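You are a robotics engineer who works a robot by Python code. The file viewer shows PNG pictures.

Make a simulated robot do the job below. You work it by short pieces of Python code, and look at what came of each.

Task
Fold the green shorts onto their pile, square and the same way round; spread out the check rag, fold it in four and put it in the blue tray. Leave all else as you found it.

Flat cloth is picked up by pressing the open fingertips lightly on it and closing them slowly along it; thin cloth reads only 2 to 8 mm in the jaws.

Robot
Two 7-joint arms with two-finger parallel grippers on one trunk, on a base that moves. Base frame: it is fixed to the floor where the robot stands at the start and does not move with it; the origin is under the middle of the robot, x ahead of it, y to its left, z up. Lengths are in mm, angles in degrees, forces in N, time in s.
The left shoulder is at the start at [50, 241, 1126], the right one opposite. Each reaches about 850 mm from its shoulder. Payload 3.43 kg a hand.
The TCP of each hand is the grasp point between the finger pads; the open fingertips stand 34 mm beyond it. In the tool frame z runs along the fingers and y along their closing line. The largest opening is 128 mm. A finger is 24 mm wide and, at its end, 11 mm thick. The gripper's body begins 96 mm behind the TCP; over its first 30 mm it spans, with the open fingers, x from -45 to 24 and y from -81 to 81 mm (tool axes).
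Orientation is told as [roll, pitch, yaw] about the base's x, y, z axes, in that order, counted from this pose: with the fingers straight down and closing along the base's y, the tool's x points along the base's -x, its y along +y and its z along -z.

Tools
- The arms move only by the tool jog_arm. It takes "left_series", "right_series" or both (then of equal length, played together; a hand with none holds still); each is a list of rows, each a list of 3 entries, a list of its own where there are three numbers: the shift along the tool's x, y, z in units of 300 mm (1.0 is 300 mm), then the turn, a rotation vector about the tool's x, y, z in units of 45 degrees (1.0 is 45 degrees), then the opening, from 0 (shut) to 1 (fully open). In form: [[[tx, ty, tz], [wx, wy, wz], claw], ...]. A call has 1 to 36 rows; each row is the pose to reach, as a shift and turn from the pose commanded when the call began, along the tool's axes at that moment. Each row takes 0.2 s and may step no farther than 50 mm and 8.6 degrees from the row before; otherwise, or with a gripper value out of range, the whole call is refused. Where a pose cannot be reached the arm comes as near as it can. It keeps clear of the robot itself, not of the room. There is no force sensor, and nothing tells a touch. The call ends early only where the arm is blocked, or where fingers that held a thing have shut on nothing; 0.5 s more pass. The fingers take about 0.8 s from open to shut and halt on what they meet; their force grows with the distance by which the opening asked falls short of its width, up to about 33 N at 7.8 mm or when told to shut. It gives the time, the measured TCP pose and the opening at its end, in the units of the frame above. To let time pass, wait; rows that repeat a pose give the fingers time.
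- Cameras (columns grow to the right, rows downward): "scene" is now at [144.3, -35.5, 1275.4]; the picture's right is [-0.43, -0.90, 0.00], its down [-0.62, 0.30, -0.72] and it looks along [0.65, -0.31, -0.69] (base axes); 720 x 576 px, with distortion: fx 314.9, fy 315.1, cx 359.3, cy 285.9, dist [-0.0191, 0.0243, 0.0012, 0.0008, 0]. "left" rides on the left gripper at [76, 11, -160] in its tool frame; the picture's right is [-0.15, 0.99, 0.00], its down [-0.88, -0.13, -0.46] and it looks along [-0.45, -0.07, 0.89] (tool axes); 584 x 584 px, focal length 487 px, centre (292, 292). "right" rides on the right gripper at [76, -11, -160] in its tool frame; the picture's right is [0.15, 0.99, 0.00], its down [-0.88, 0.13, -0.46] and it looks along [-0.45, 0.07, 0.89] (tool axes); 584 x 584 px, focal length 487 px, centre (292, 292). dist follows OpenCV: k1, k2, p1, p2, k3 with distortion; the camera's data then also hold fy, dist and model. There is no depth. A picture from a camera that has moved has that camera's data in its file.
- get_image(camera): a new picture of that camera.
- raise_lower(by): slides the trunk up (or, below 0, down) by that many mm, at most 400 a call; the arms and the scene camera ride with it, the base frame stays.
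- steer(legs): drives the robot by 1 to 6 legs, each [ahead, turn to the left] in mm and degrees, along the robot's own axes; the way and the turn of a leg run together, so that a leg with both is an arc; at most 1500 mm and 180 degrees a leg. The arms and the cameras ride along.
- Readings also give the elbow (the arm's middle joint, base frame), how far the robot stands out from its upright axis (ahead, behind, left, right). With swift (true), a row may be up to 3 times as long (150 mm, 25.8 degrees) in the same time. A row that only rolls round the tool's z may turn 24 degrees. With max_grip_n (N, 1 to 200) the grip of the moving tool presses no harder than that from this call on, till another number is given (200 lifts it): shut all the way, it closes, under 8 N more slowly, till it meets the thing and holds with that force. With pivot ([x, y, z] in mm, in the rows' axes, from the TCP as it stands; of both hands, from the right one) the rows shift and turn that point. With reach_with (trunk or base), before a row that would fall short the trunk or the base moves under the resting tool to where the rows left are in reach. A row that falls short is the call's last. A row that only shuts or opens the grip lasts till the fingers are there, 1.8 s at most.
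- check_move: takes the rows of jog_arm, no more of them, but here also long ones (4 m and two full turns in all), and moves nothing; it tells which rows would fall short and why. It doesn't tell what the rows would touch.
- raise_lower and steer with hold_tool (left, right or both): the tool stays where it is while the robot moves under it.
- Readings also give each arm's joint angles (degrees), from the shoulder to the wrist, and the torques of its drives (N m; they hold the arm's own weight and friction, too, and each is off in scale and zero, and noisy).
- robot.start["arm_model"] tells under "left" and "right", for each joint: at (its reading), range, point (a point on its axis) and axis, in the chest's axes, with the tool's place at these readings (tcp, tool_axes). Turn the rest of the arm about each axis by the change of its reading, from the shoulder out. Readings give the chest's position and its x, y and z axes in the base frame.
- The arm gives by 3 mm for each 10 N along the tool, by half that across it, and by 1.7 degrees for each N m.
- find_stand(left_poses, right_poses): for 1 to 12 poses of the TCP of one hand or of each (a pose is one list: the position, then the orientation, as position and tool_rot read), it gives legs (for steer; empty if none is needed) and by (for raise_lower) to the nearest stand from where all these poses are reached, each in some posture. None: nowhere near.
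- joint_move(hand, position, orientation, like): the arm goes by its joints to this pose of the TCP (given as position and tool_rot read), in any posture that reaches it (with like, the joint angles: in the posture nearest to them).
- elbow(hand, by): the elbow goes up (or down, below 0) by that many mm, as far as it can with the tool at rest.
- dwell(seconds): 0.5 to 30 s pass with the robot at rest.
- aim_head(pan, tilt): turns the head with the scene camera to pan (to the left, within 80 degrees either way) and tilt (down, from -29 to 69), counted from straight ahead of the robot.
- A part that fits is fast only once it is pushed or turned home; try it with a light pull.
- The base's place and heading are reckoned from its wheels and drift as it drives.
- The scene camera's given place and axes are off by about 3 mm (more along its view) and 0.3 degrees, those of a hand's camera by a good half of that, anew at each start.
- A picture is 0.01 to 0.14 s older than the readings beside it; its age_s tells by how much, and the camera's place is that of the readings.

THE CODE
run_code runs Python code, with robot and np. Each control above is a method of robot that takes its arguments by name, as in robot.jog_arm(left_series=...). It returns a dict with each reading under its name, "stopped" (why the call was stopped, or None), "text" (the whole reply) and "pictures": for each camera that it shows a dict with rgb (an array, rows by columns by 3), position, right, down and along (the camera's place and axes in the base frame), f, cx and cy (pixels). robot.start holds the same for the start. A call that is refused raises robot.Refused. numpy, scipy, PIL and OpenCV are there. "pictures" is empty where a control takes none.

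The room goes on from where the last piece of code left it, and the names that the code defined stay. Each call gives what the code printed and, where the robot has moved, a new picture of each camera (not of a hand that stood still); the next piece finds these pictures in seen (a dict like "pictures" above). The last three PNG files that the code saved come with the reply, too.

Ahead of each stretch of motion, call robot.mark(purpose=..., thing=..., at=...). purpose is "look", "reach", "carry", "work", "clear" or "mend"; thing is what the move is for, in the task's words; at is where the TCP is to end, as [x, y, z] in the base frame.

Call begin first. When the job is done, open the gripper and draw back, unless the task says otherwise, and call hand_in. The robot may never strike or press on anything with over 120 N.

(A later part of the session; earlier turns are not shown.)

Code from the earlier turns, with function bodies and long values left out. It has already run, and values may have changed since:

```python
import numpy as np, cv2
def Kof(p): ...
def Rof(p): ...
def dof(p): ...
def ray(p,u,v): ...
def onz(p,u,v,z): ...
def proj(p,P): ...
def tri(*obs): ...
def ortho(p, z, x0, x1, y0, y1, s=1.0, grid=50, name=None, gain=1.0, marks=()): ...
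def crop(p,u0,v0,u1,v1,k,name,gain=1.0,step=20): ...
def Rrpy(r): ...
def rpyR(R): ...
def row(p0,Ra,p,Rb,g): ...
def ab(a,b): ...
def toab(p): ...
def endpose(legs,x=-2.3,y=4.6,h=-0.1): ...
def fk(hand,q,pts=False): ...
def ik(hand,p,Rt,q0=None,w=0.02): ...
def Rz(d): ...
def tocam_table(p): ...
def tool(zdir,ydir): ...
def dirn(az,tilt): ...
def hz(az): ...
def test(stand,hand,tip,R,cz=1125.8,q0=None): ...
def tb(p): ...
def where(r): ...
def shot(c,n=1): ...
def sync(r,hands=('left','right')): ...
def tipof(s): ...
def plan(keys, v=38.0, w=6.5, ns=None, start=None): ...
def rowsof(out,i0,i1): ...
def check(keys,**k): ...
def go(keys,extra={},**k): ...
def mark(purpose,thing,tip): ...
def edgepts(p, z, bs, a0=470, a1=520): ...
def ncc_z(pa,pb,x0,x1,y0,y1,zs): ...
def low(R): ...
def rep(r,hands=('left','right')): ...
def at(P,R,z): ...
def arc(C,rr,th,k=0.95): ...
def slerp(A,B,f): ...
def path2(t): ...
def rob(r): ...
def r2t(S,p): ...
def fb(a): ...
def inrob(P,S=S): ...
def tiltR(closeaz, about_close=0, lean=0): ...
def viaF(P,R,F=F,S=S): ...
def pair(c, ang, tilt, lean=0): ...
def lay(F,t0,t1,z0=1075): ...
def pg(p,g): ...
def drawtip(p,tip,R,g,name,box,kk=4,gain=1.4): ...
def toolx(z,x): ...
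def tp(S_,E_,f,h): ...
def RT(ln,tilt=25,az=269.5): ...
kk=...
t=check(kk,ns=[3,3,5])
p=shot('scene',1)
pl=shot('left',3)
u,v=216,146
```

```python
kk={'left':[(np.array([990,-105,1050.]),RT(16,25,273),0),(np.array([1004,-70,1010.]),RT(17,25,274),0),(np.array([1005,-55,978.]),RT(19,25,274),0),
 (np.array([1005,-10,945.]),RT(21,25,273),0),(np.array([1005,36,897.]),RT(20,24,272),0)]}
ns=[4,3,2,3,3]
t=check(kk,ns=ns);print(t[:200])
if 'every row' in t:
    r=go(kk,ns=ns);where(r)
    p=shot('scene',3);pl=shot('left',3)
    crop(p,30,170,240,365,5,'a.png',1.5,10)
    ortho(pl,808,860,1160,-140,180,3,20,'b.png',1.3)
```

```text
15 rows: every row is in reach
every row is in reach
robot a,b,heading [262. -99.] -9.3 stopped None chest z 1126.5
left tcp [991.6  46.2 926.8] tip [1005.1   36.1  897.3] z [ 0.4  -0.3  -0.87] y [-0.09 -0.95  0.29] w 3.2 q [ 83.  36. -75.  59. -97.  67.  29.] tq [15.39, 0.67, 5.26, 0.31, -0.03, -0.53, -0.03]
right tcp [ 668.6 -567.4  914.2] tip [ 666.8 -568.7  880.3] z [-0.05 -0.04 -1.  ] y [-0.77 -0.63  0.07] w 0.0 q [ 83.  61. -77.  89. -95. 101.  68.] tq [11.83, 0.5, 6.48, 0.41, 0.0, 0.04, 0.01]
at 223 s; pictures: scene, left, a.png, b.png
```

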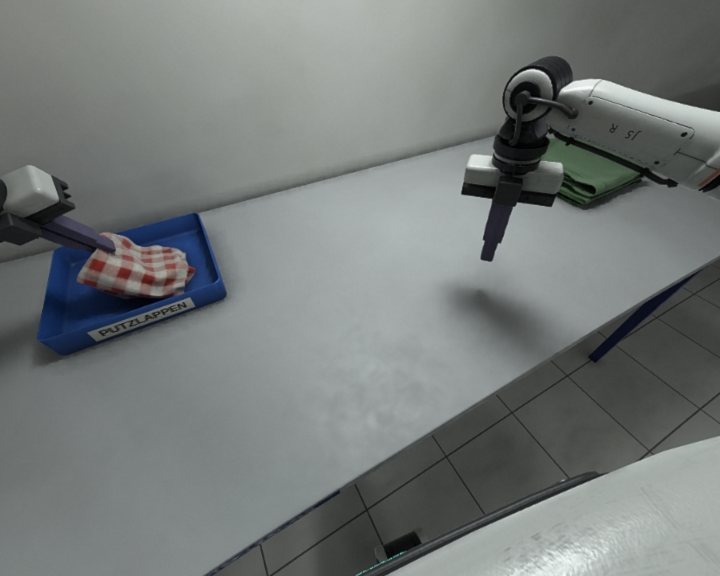

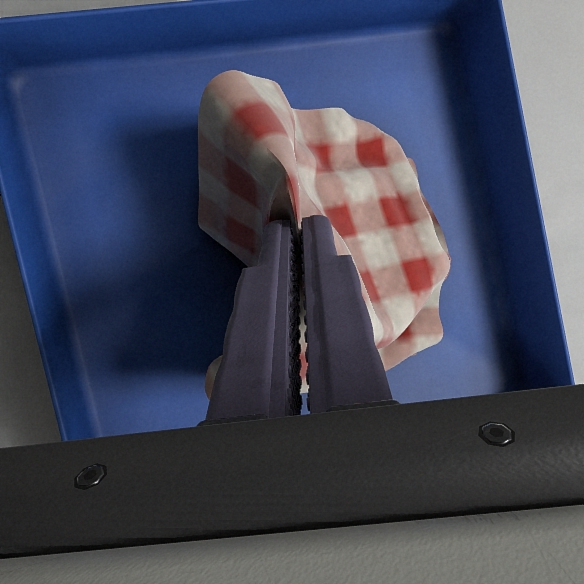

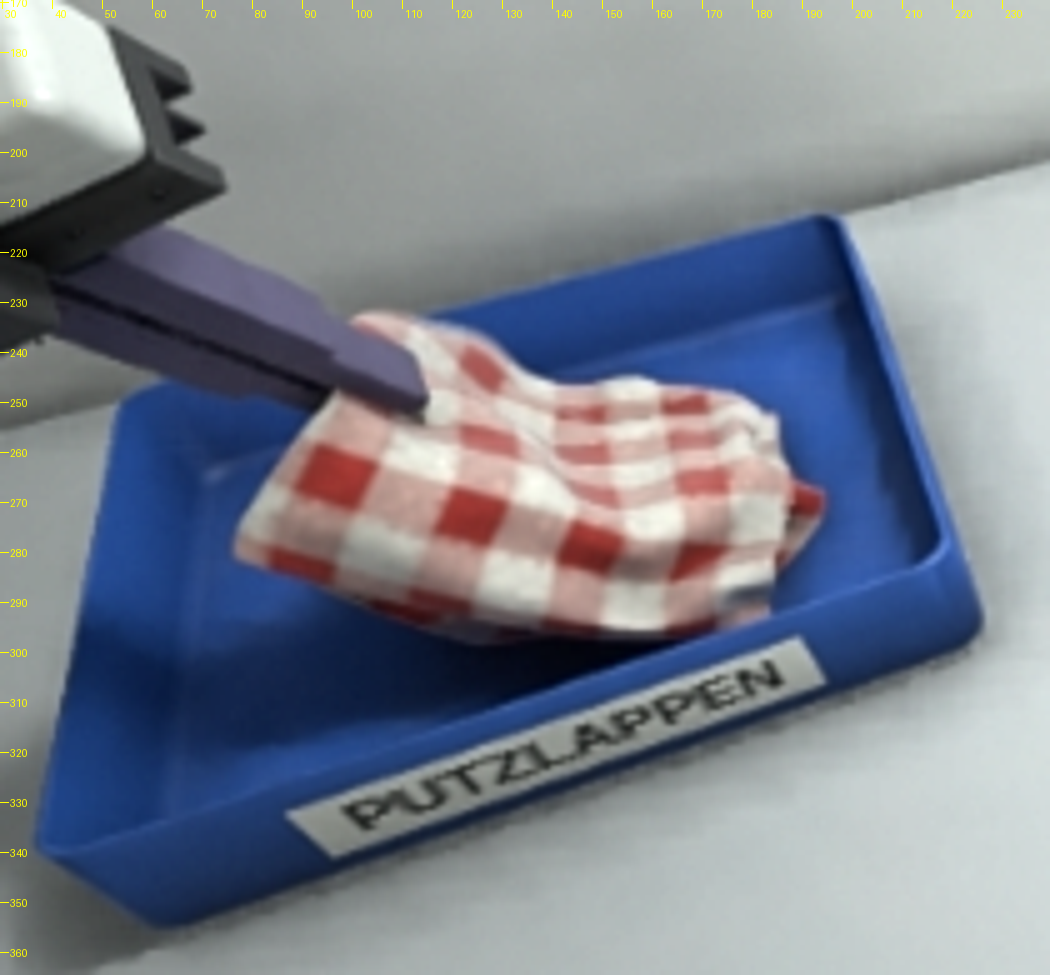

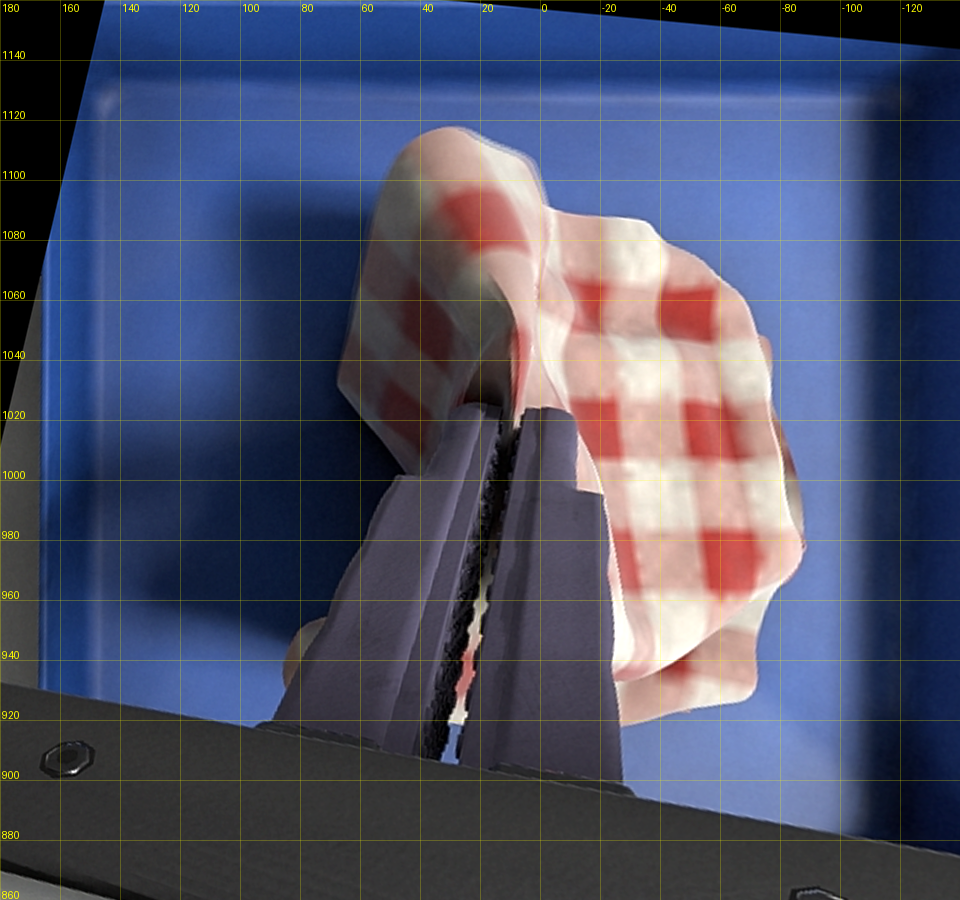

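```python
p=shot('scene',6);pl=shot('left',6)
crop(pl,180,50,470,400,3,'a.png',1.9,20)
crop(p,65,220,205,310,8,'b.png',1.6,10)
print(pl['position'])
```

```text
[ 996.72550861   86.83156385 1099.        ]
at 223 s; pictures: a.png, b.png
```

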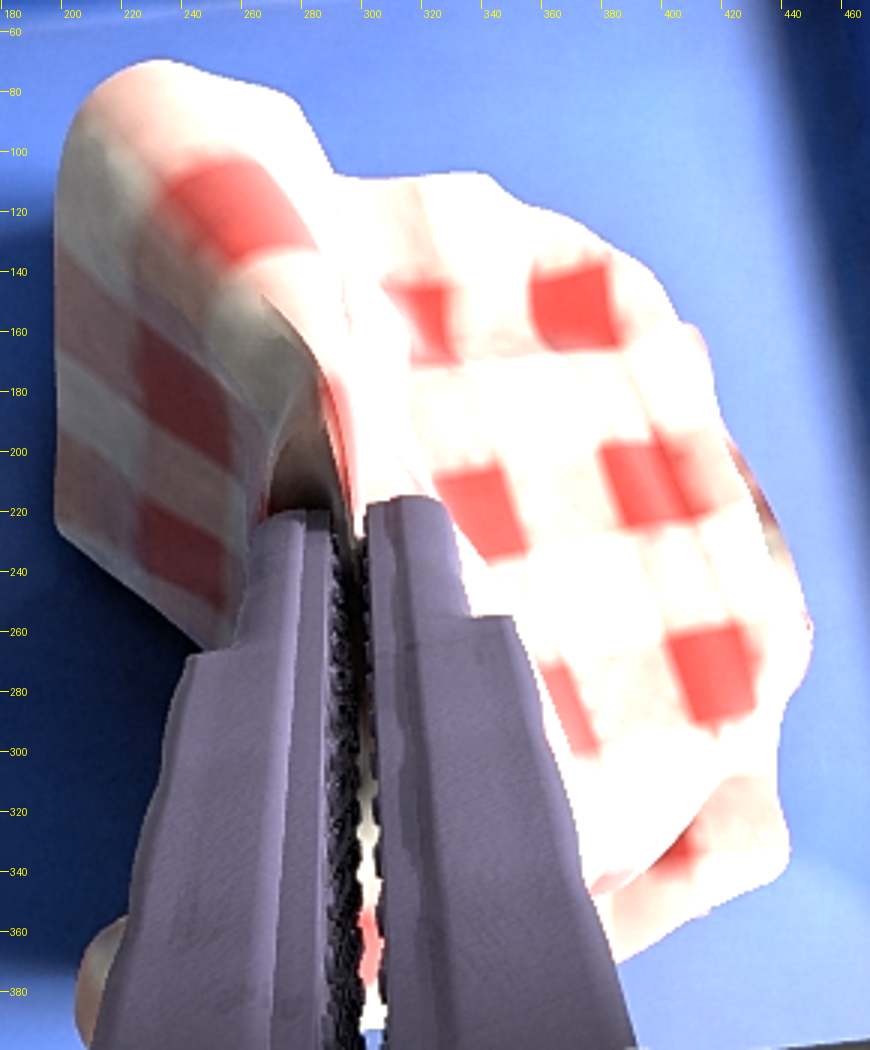

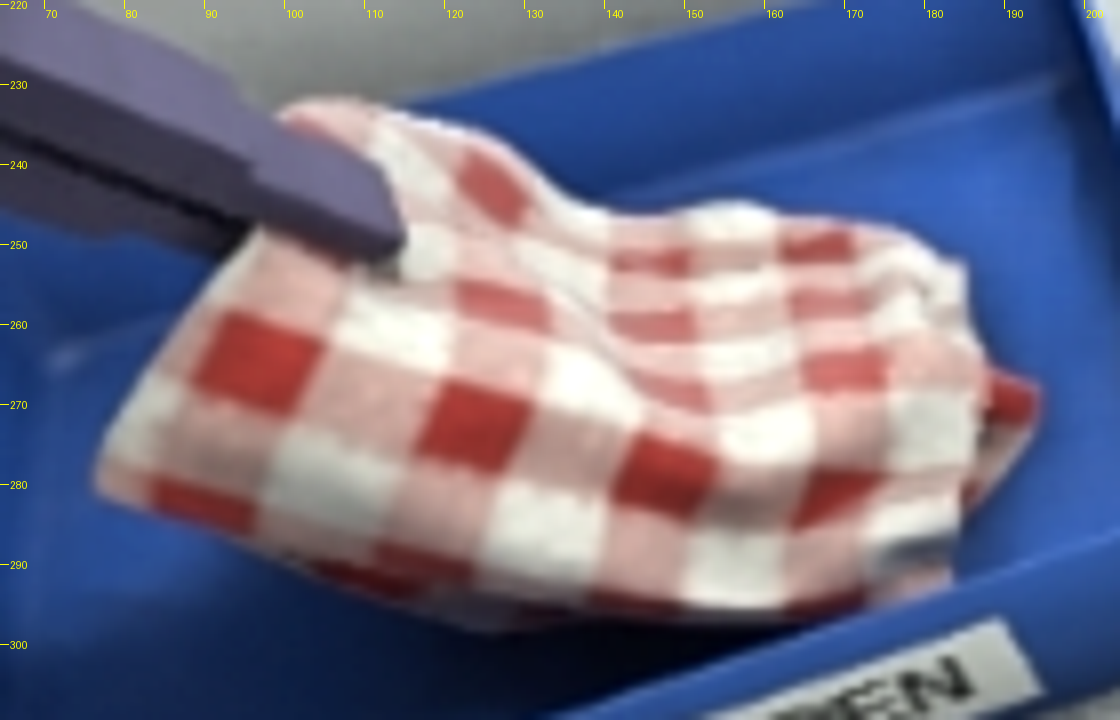

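```python
mark('mend','check rag',np.array([1005,80,815.]))
kk={'left':[(np.array([1003,5,970.]),RT(20,25,273),0),(np.array([1000,-45,1050.]),RT(22,27,274),0),(np.array([998,-130,1058.]),RT(24,29,275),0),(np.array([1000,-190,1030.]),RT(26,30,276),0)]}
ns=[3,3,3,3]
t=check(kk,ns=ns);print(t[:300])
if 'every row' in t:
    r=go(kk,ns=ns);where(r)
    p=shot('scene',1);pl=shot('left',1)
    u,v=proj(p,np.array([tipof('left')]))[0];print(u,v)
    crop(p,int(u)-80,int(v)-40,int(u)+80,int(v)+130,6,'a.png',1.4,10)
```

```text
12 rows: every row is in reach
every row is in reach
robot a,b,heading [262. -99.] -9.3 stopped None chest z 1126.5
left tcp [ 983.1 -178.8 1056.6] tip [1000.1 -190.4 1029.5] z [ 0.5  -0.34 -0.8 ] y [-0.1  -0.94  0.34] w 3.2 q [  97.    7.  -76.   45. -104.   69.   47.] tq [16.04, 0.85, 4.76, 0.52, -0.09, -0.87, -0.06]
right tcp [ 668.7 -567.1  914.3] tip [ 666.9 -568.5  880.4] z [-0.05 -0.04 -1.  ] y [-0.77 -0.63  0.07] w 0.0 q [ 83.  61. -77.  89. -95. 101.  68.] tq [11.57, 1.23, 6.49, 0.34, 0.04, 0.01, -0.01]
211.5395439004061 151.64997888884548
at 226 s; pictures: scene, left, a.png
```

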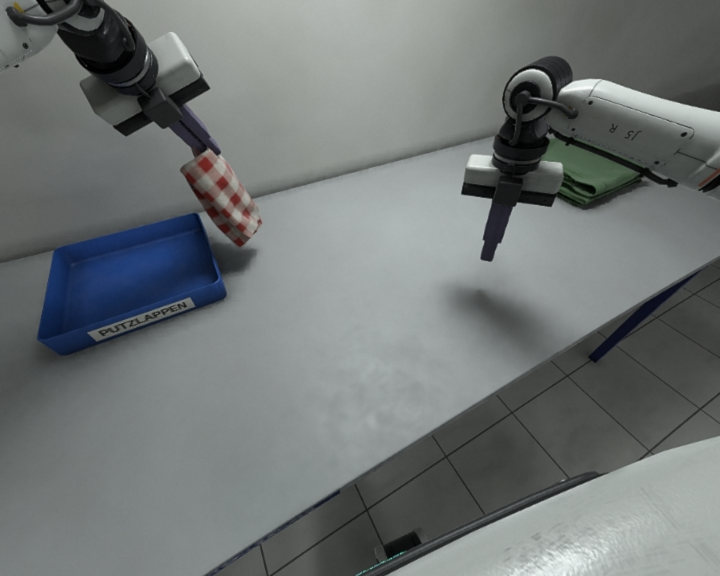

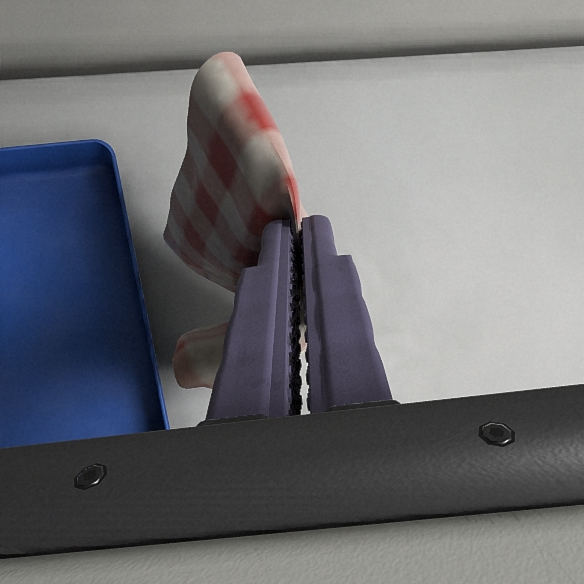

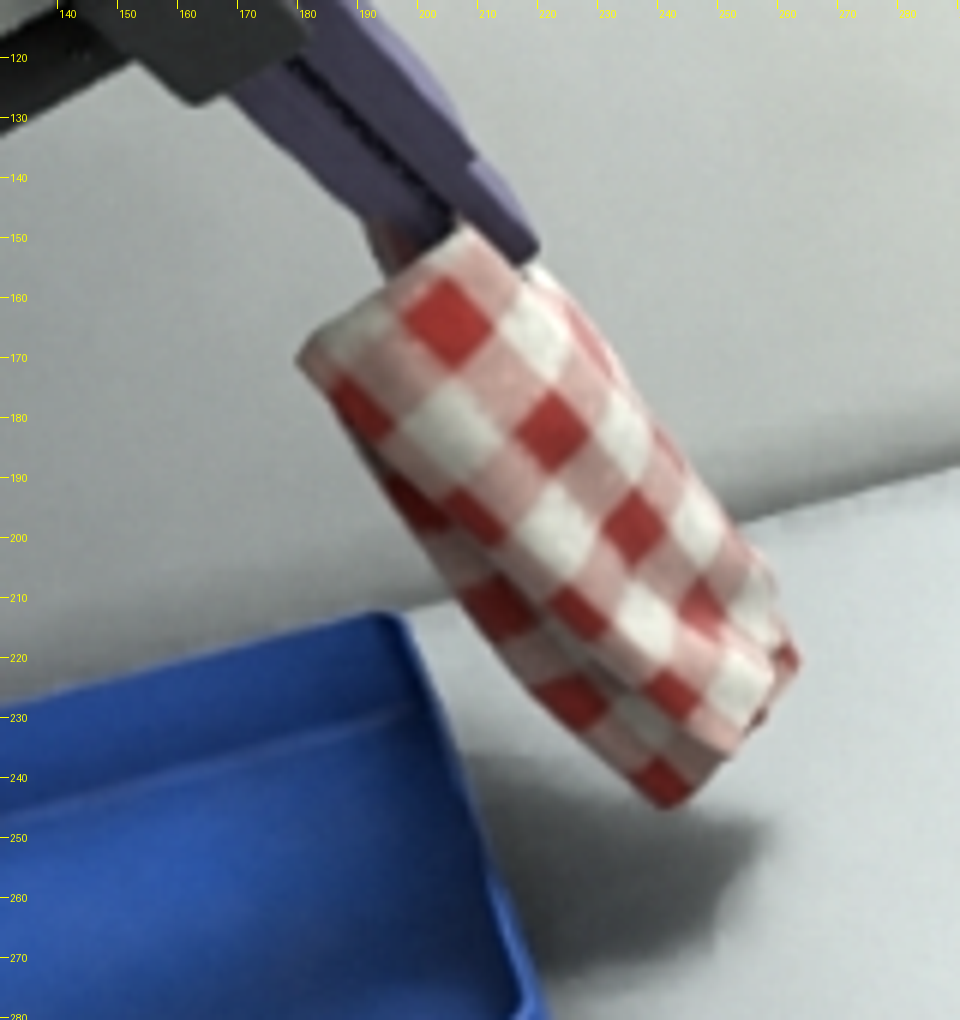

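```python
p=shot('scene',2);pl=shot('left',4)
crop(pl,130,30,330,400,3,'a.png',1.5,20)
for z in (1010,1020,1030,1040): print('far top',z,onz(pl,205,62,z))
for z in (840,850,860,870,880,900): print('far bottom',z,onz(pl,164,238,z).round(),'near bottom',onz(p,241,245,z).round(),'mid',onz(p,263,221,z).round())
print(tri((pl,176,378),(p,180,170)))
```

```text
far top 1010 [1095.57927538 -174.64848978 1010.        ]
far top 1020 [1089.64748923 -172.44217541 1020.        ]
far top 1030 [1083.71570309 -170.23586105 1030.        ]
far top 1040 [1077.78391694 -168.02954668 1040.        ]
far bottom 840 [1055. -150.  840.] near bottom [ 975. -183.  840.] mid [1036. -251.  840.]
far bottom 850 [1052. -149.  850.] near bottom [ 962. -182.  850.] mid [1022. -249.  850.]
far bottom 860 [1050. -148.  860.] near bottom [ 948. -182.  860.] mid [1007. -246.  860.]
far bottom 870 [1048. -148.  870.] near bottom [ 935. -181.  870.] mid [ 992. -244.  870.]
far bottom 880 [1046. -147.  880.] near bottom [ 921. -180.  880.] mid [ 977. -241.  880.]
far bottom 900 [1041. -146.  900.] near bottom [ 895. -178.  900.] mid [ 947. -237.  900.]
(array([ 957.02194276, -131.98045602, 1029.51150016]), [0.014752346780799995, 0.014752346780692469])
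at 229 s; pictures: a.png
```

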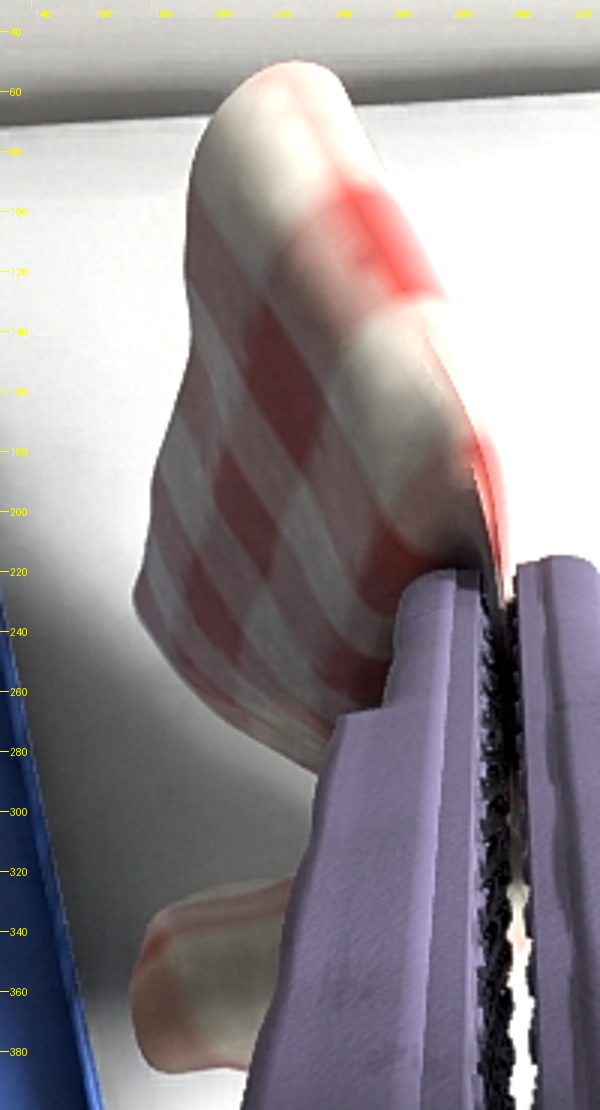

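```python
kk={'left':[(np.array([1000,-172,996.]),RT(16,29,275),0),(np.array([1002,-120,990.]),RT(12,27,273),0),(np.array([1004,-70,974.]),RT(10,25,272),0),(np.array([1005,-20,938.]),RT(10,24,271),0)]}
ns=[3,3,3,4]
t=check(kk,ns=ns);print(t[:300])
if 'every row' in t:
    mark('carry','check rag',np.array([1005,82,812.]))
    r=go(kk,ns=ns);where(r)
    p=shot('scene',3);pl=shot('left',3)
    crop(p,100,160,280,320,6,'a.png',1.5,10)
    ortho(pl,848,860,1160,-200,120,3,20,'b.png',1.3)
```

```text
13 rows: every row is in reach
every row is in reach
robot a,b,heading [262. -99.] -9.3 stopped None chest z 1126.5
left tcp [991.2 -14.6 968. ] tip [1005.   -19.7  937.3] z [ 0.41 -0.15 -0.9 ] y [-0.04 -0.99  0.14] w 3.2 q [  91.   24.  -80.   54. -103.   75.   38.] tq [16.26, 0.14, 5.34, 0.29, -0.13, -0.4, -0.12]
right tcp [ 668.6 -567.4  914.2] tip [ 666.8 -568.7  880.3] z [-0.05 -0.04 -1.  ] y [-0.77 -0.63  0.07] w 0.0 q [ 83.  61. -77.  89. -95. 101.  68.] tq [11.79, 0.61, 6.51, 0.53, 0.0, 0.03, 0.0]
at 233 s; pictures: scene, left, a.png, b.png
```

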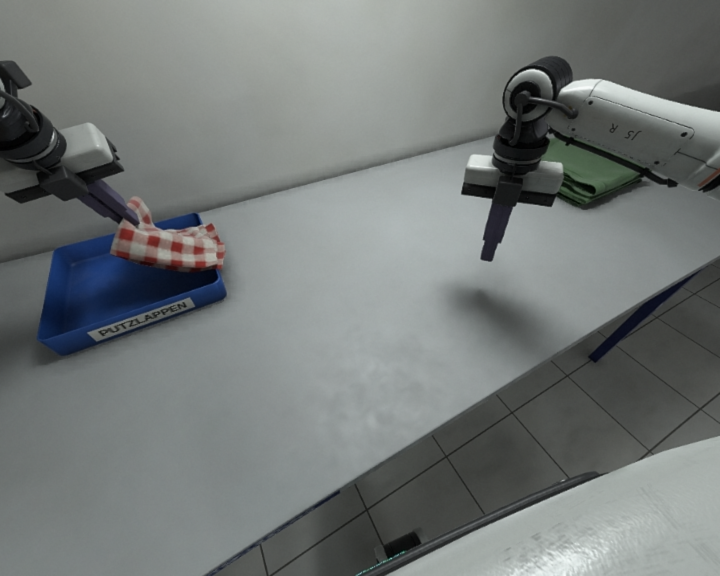

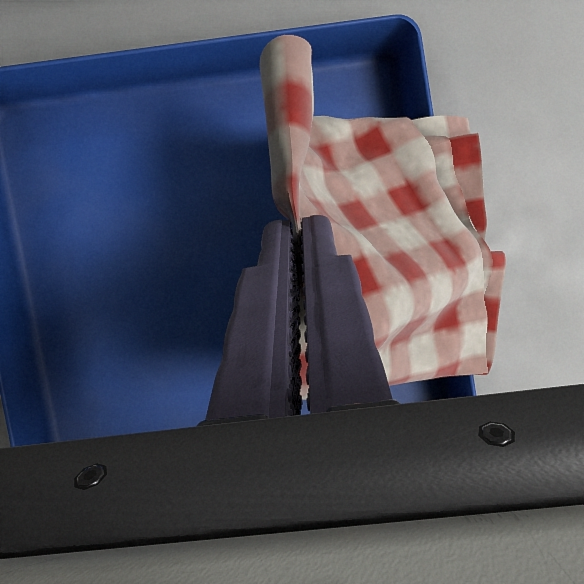

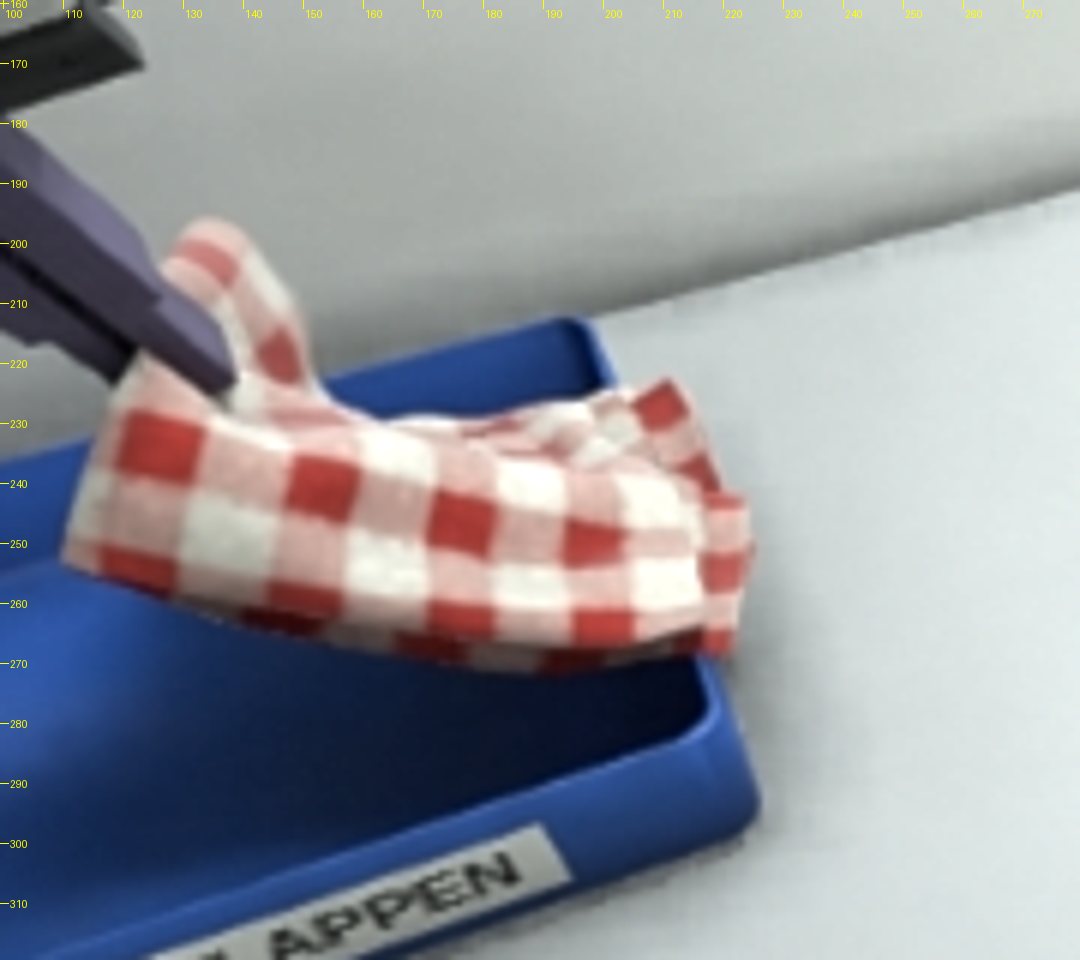

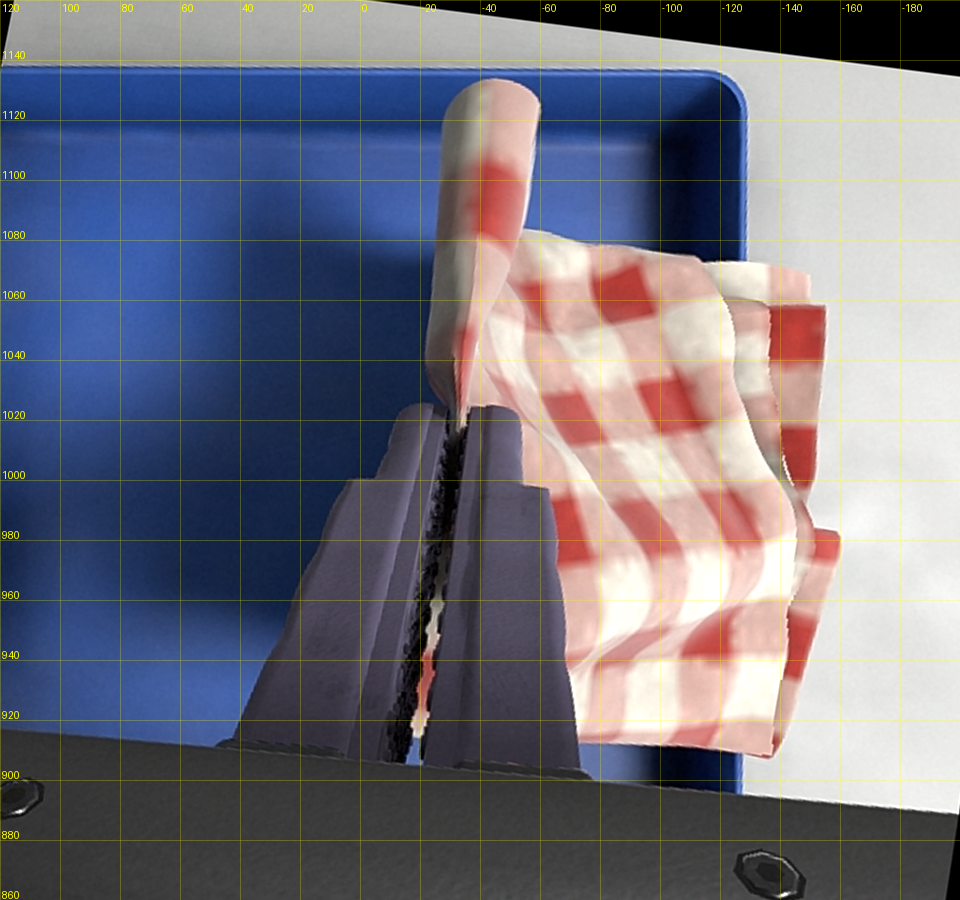

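```python
kk={'left':[(np.array([1006,15,897.]),RT(11,24,271),0),(np.array([1007,48,862.]),RT(12,24,270),0),(np.array([1008,74,836.]),RT(14,23,270),0),(np.array([1008,88,818.]),RT(16,23,270),0)]}
ns=[3,3,3,2]
t=check(kk,ns=ns);print(t[:300])
if 'every row' in t:
    r=go(kk,ns=ns);where(r);rep(r,('left',))
    p=shot('scene',3);pl=shot('left',3)
    crop(p,30,190,240,365,5,'a.png',1.5,10)
    ortho(pl,810,860,1160,-140,180,3,20,'b.png',1.3)
```

```text
11 rows: every row is in reach
every row is in reach
robot a,b,heading [262. -99.] -9.3 stopped None chest z 1126.5
left tcp [995.5  96.8 848.1] tip [1008.4   88.1  817.9] z [ 0.38 -0.26 -0.89] y [-0.1  -0.97  0.24] w 3.2 q [ 77.  37. -76.  53. -96.  61.  19.] tq [15.0, 1.43, 4.84, 0.71, 0.03, -0.37, -0.07]
right tcp [ 668.7 -567.1  914.3] tip [ 666.9 -568.5  880.4] z [-0.05 -0.04 -1.  ] y [-0.77 -0.63  0.07] w 0.0 q [ 83.  61. -77.  89. -95. 101.  68.] tq [11.83, 0.65, 6.42, 0.38, -0.02, 0.03, 0.0]
  left cmd low z 813.3 meas-cmd [ 0.4  0.1 -0.1] w 3.2 tq [15.0, 1.43, 4.84, 0.71, 0.03, -0.37, -0.07]
at 235 s; pictures: scene, left, a.png, b.png
```

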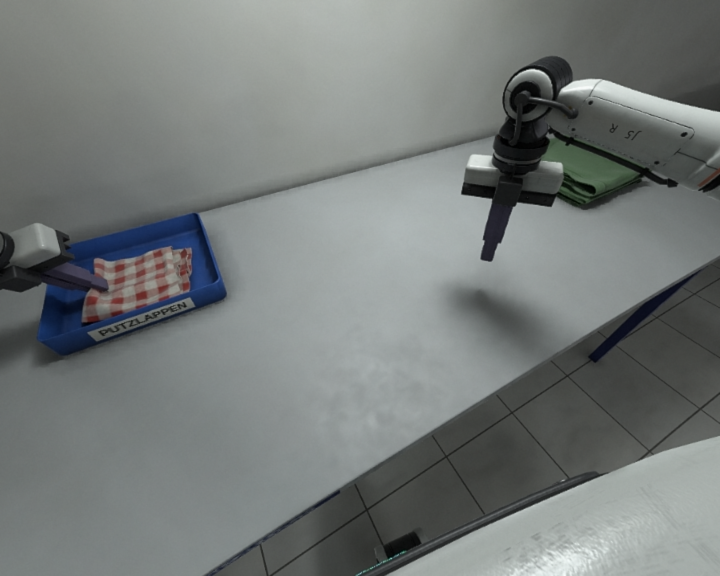

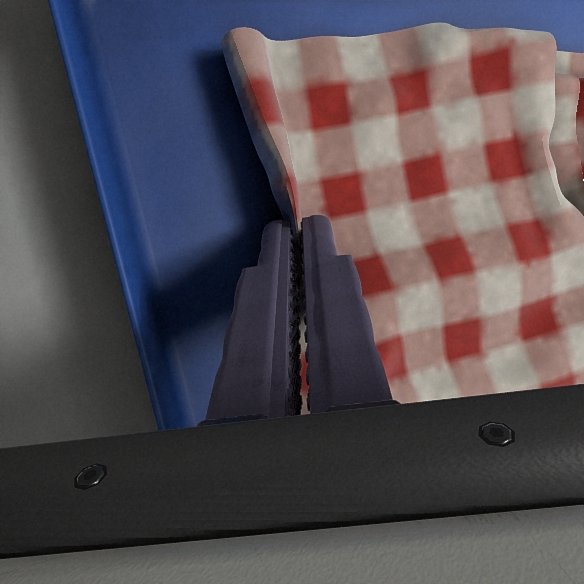

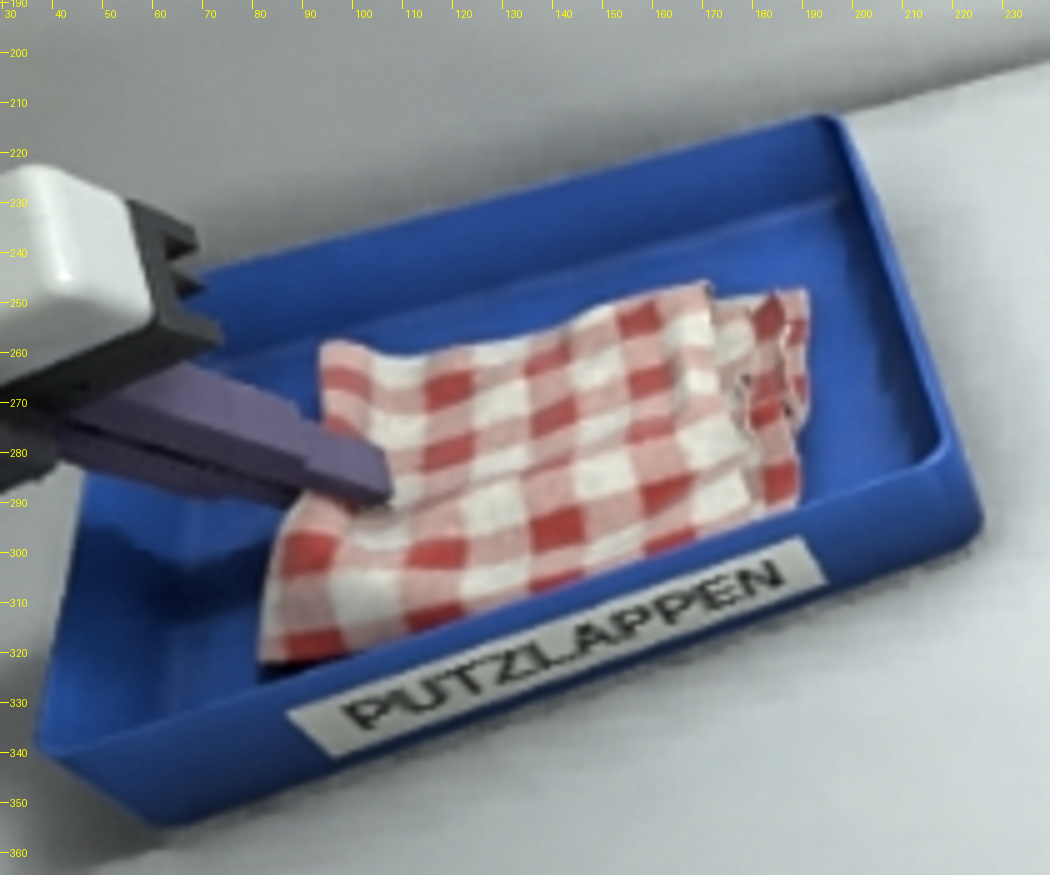

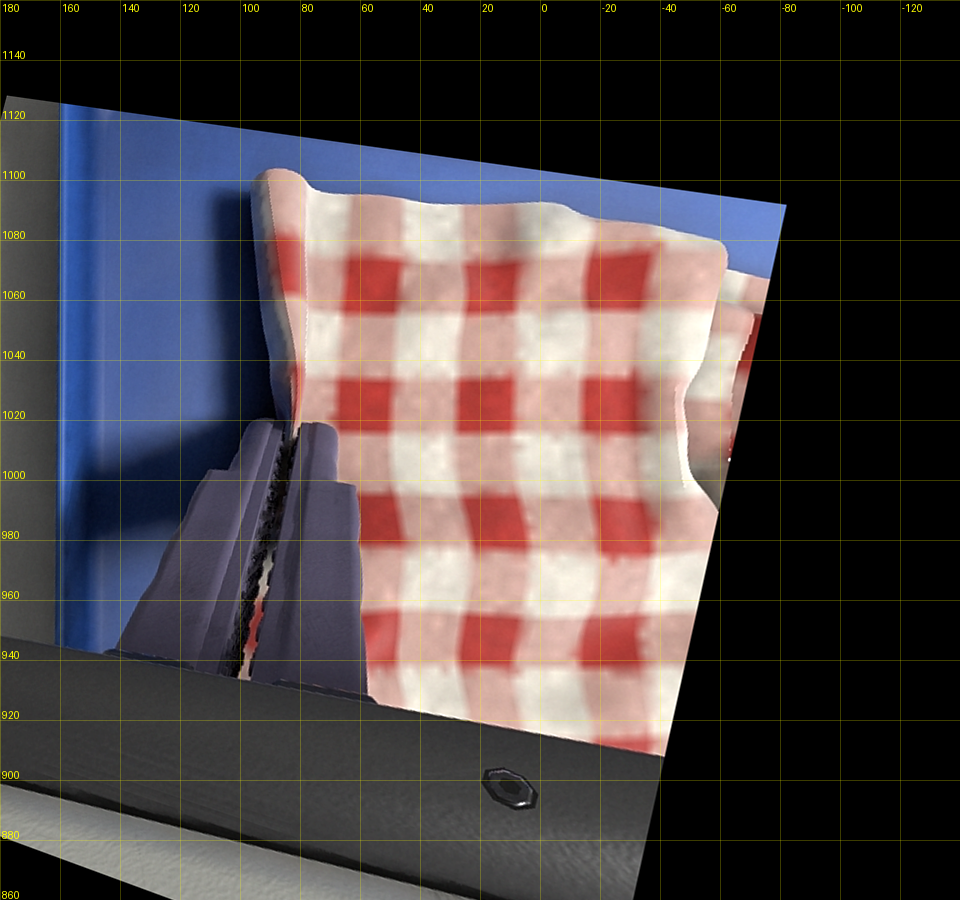

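```python
kk={'left':[(np.array([1007.5,84,815.5]),RT(16,23,269),0),(np.array([1006.5,68,815.5]),RT(15,23,266),0)]}
r=go(kk,ns=[1,4]);rep(r,('left',))
p=shot('scene',4);pl=shot('left',3)
crop(p,60,230,210,335,7,'a.png',1.5,10)
ortho(pl,810,860,1160,-140,180,3,20,'b.png',1.3)
```

```text
left cmd low z 810.8 meas-cmd [-0.1  0.4 -0.1] w 3.2 tq [15.4, 1.34, 5.09, 1.17, 0.08, -0.54, -0.03]
at 237 s; pictures: scene, left, a.png, b.png
```

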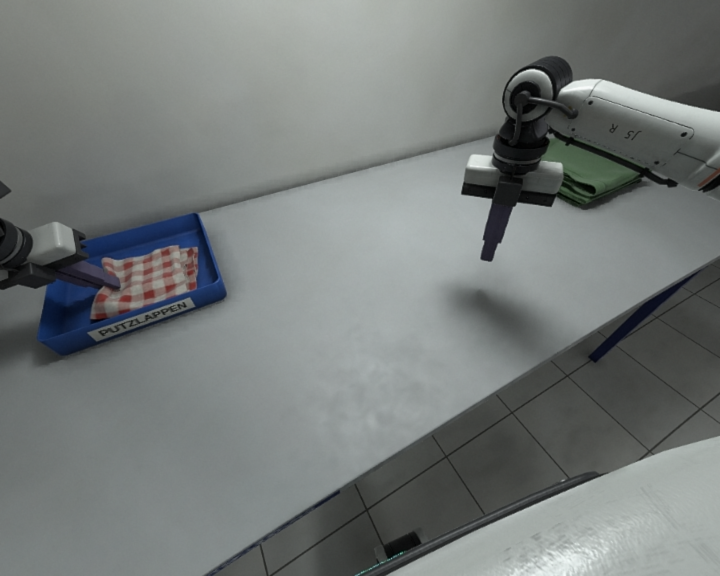

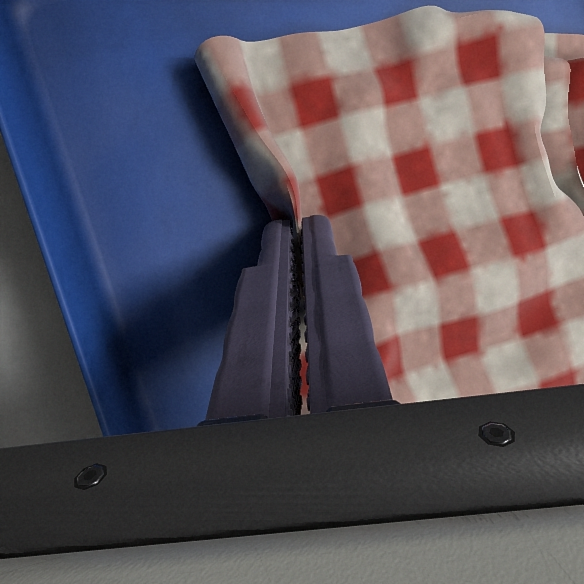

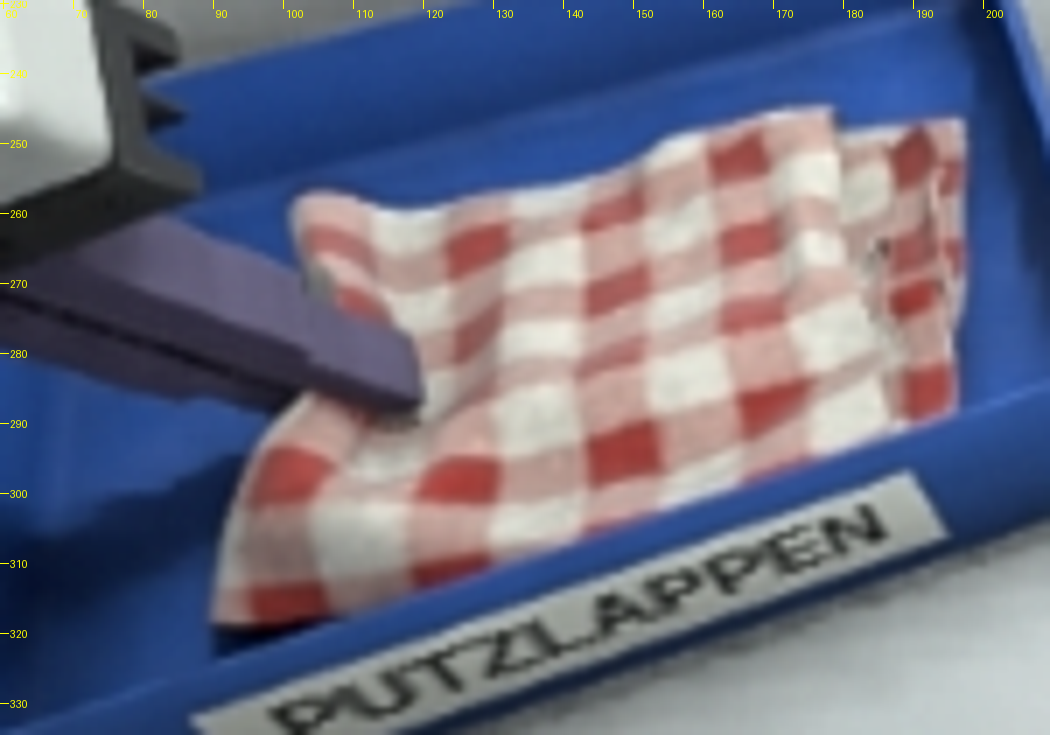

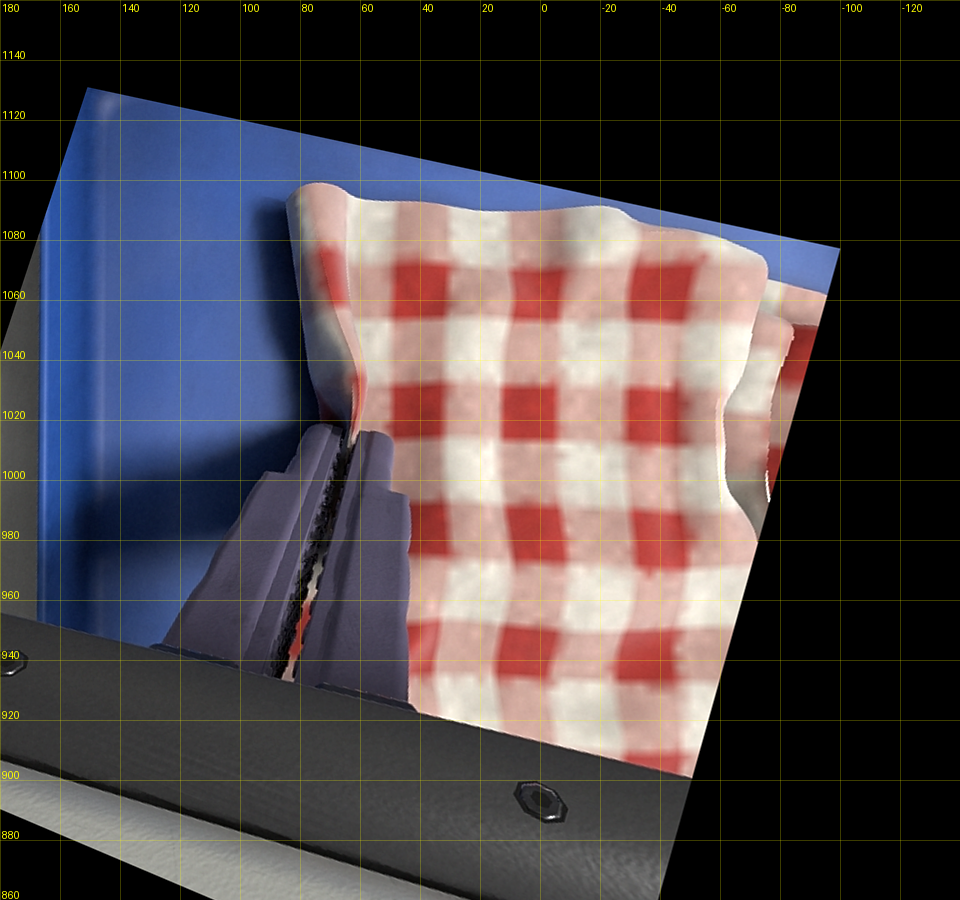

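```python
p=shot('scene',8);pl=shot('left',5)
ortho(p,810,880,1150,-150,120,3.6,20,'a.png',1.5)
crop(pl,440,0,584,260,4,'b.png',1.5,20)
print(tri((pl,543,20),(p,178,245)))
```

```text
(array([1067.13208054,  -62.91505033,  824.32600123]), [1.3603911301247, 1.3603911301247722])
at 237 s; pictures: a.png, b.png
```

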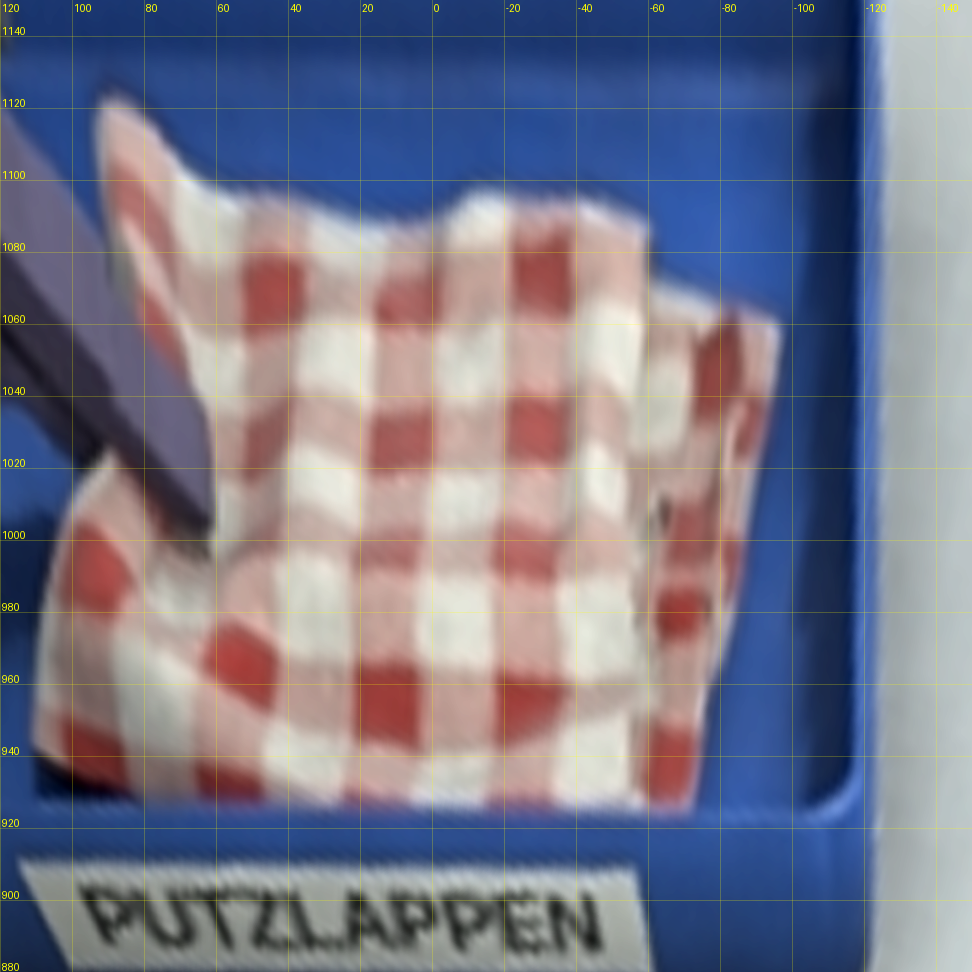

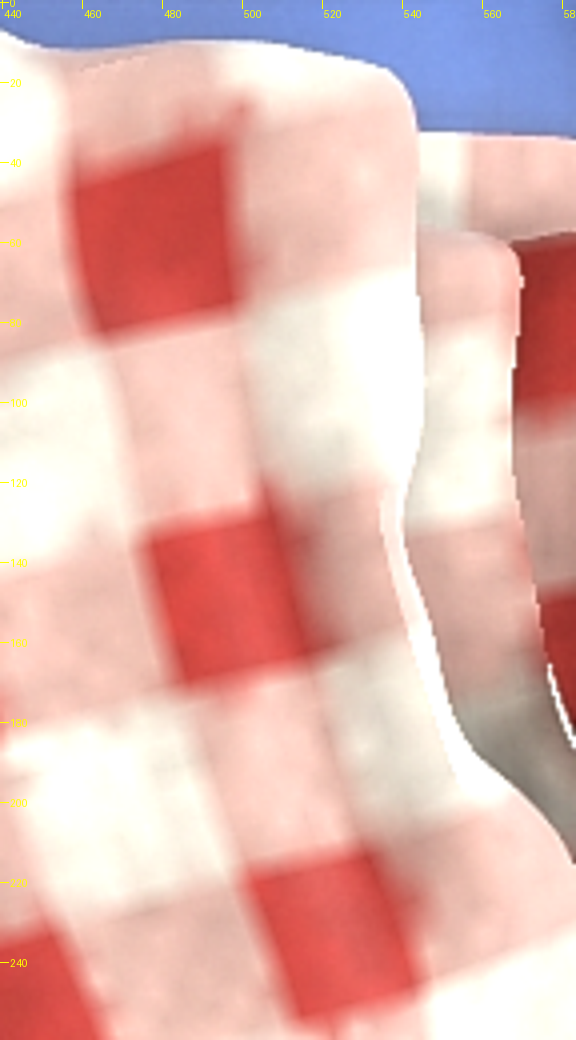

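```python
Rr=RT(8,24,269)
kk={'left':[(np.array([1006.5,72,818.]),RT(14,23,266),24),(np.array([1004,76,845.]),RT(12,23,267),26),(np.array([990,30,925.]),Rr,26)]}
t=check(kk,ns=[3,2,3]);print(t[:200])
if 'every row' in t:
    mark('clear','check rag',kk['left'][-1][0])
    r=go(kk,ns=[3,2,3]);where(r)
    p=shot('scene',6);pl=shot('left',4)
    crop(p,60,230,210,335,7,'a.png',1.5,10)
    ortho(pl,810,860,1160,-140,180,3,20,'b.png',1.3)
    ortho(p,810,880,1150,-150,150,3.4,20,'c.png',1.5)
```

```text
8 rows: every row is in reach
every row is in reach
robot a,b,heading [262. -99.] -9.3 stopped None chest z 1126.4
left tcp [976.5  34.9 956.3] tip [990.2  30.4 925.5] z [ 0.4  -0.13 -0.91] y [-0.07 -0.99  0.12] w 27.2 q [  89.   33.  -80.   63. -104.   75.   37.] tq [14.88, 0.22, 5.9, 0.28, -0.1, -0.5, -0.09]
right tcp [ 668.8 -567.1  914.2] tip [ 667.  -568.5  880.3] z [-0.05 -0.04 -1.  ] y [-0.77 -0.63  0.07] w 0.0 q [ 83.  61. -77.  89. -95. 101.  68.] tq [11.77, 1.18, 6.54, 0.55, 0.04, -0.01, 0.0]
at 239 s; pictures: scene, left, a.png, b.png, c.png
```

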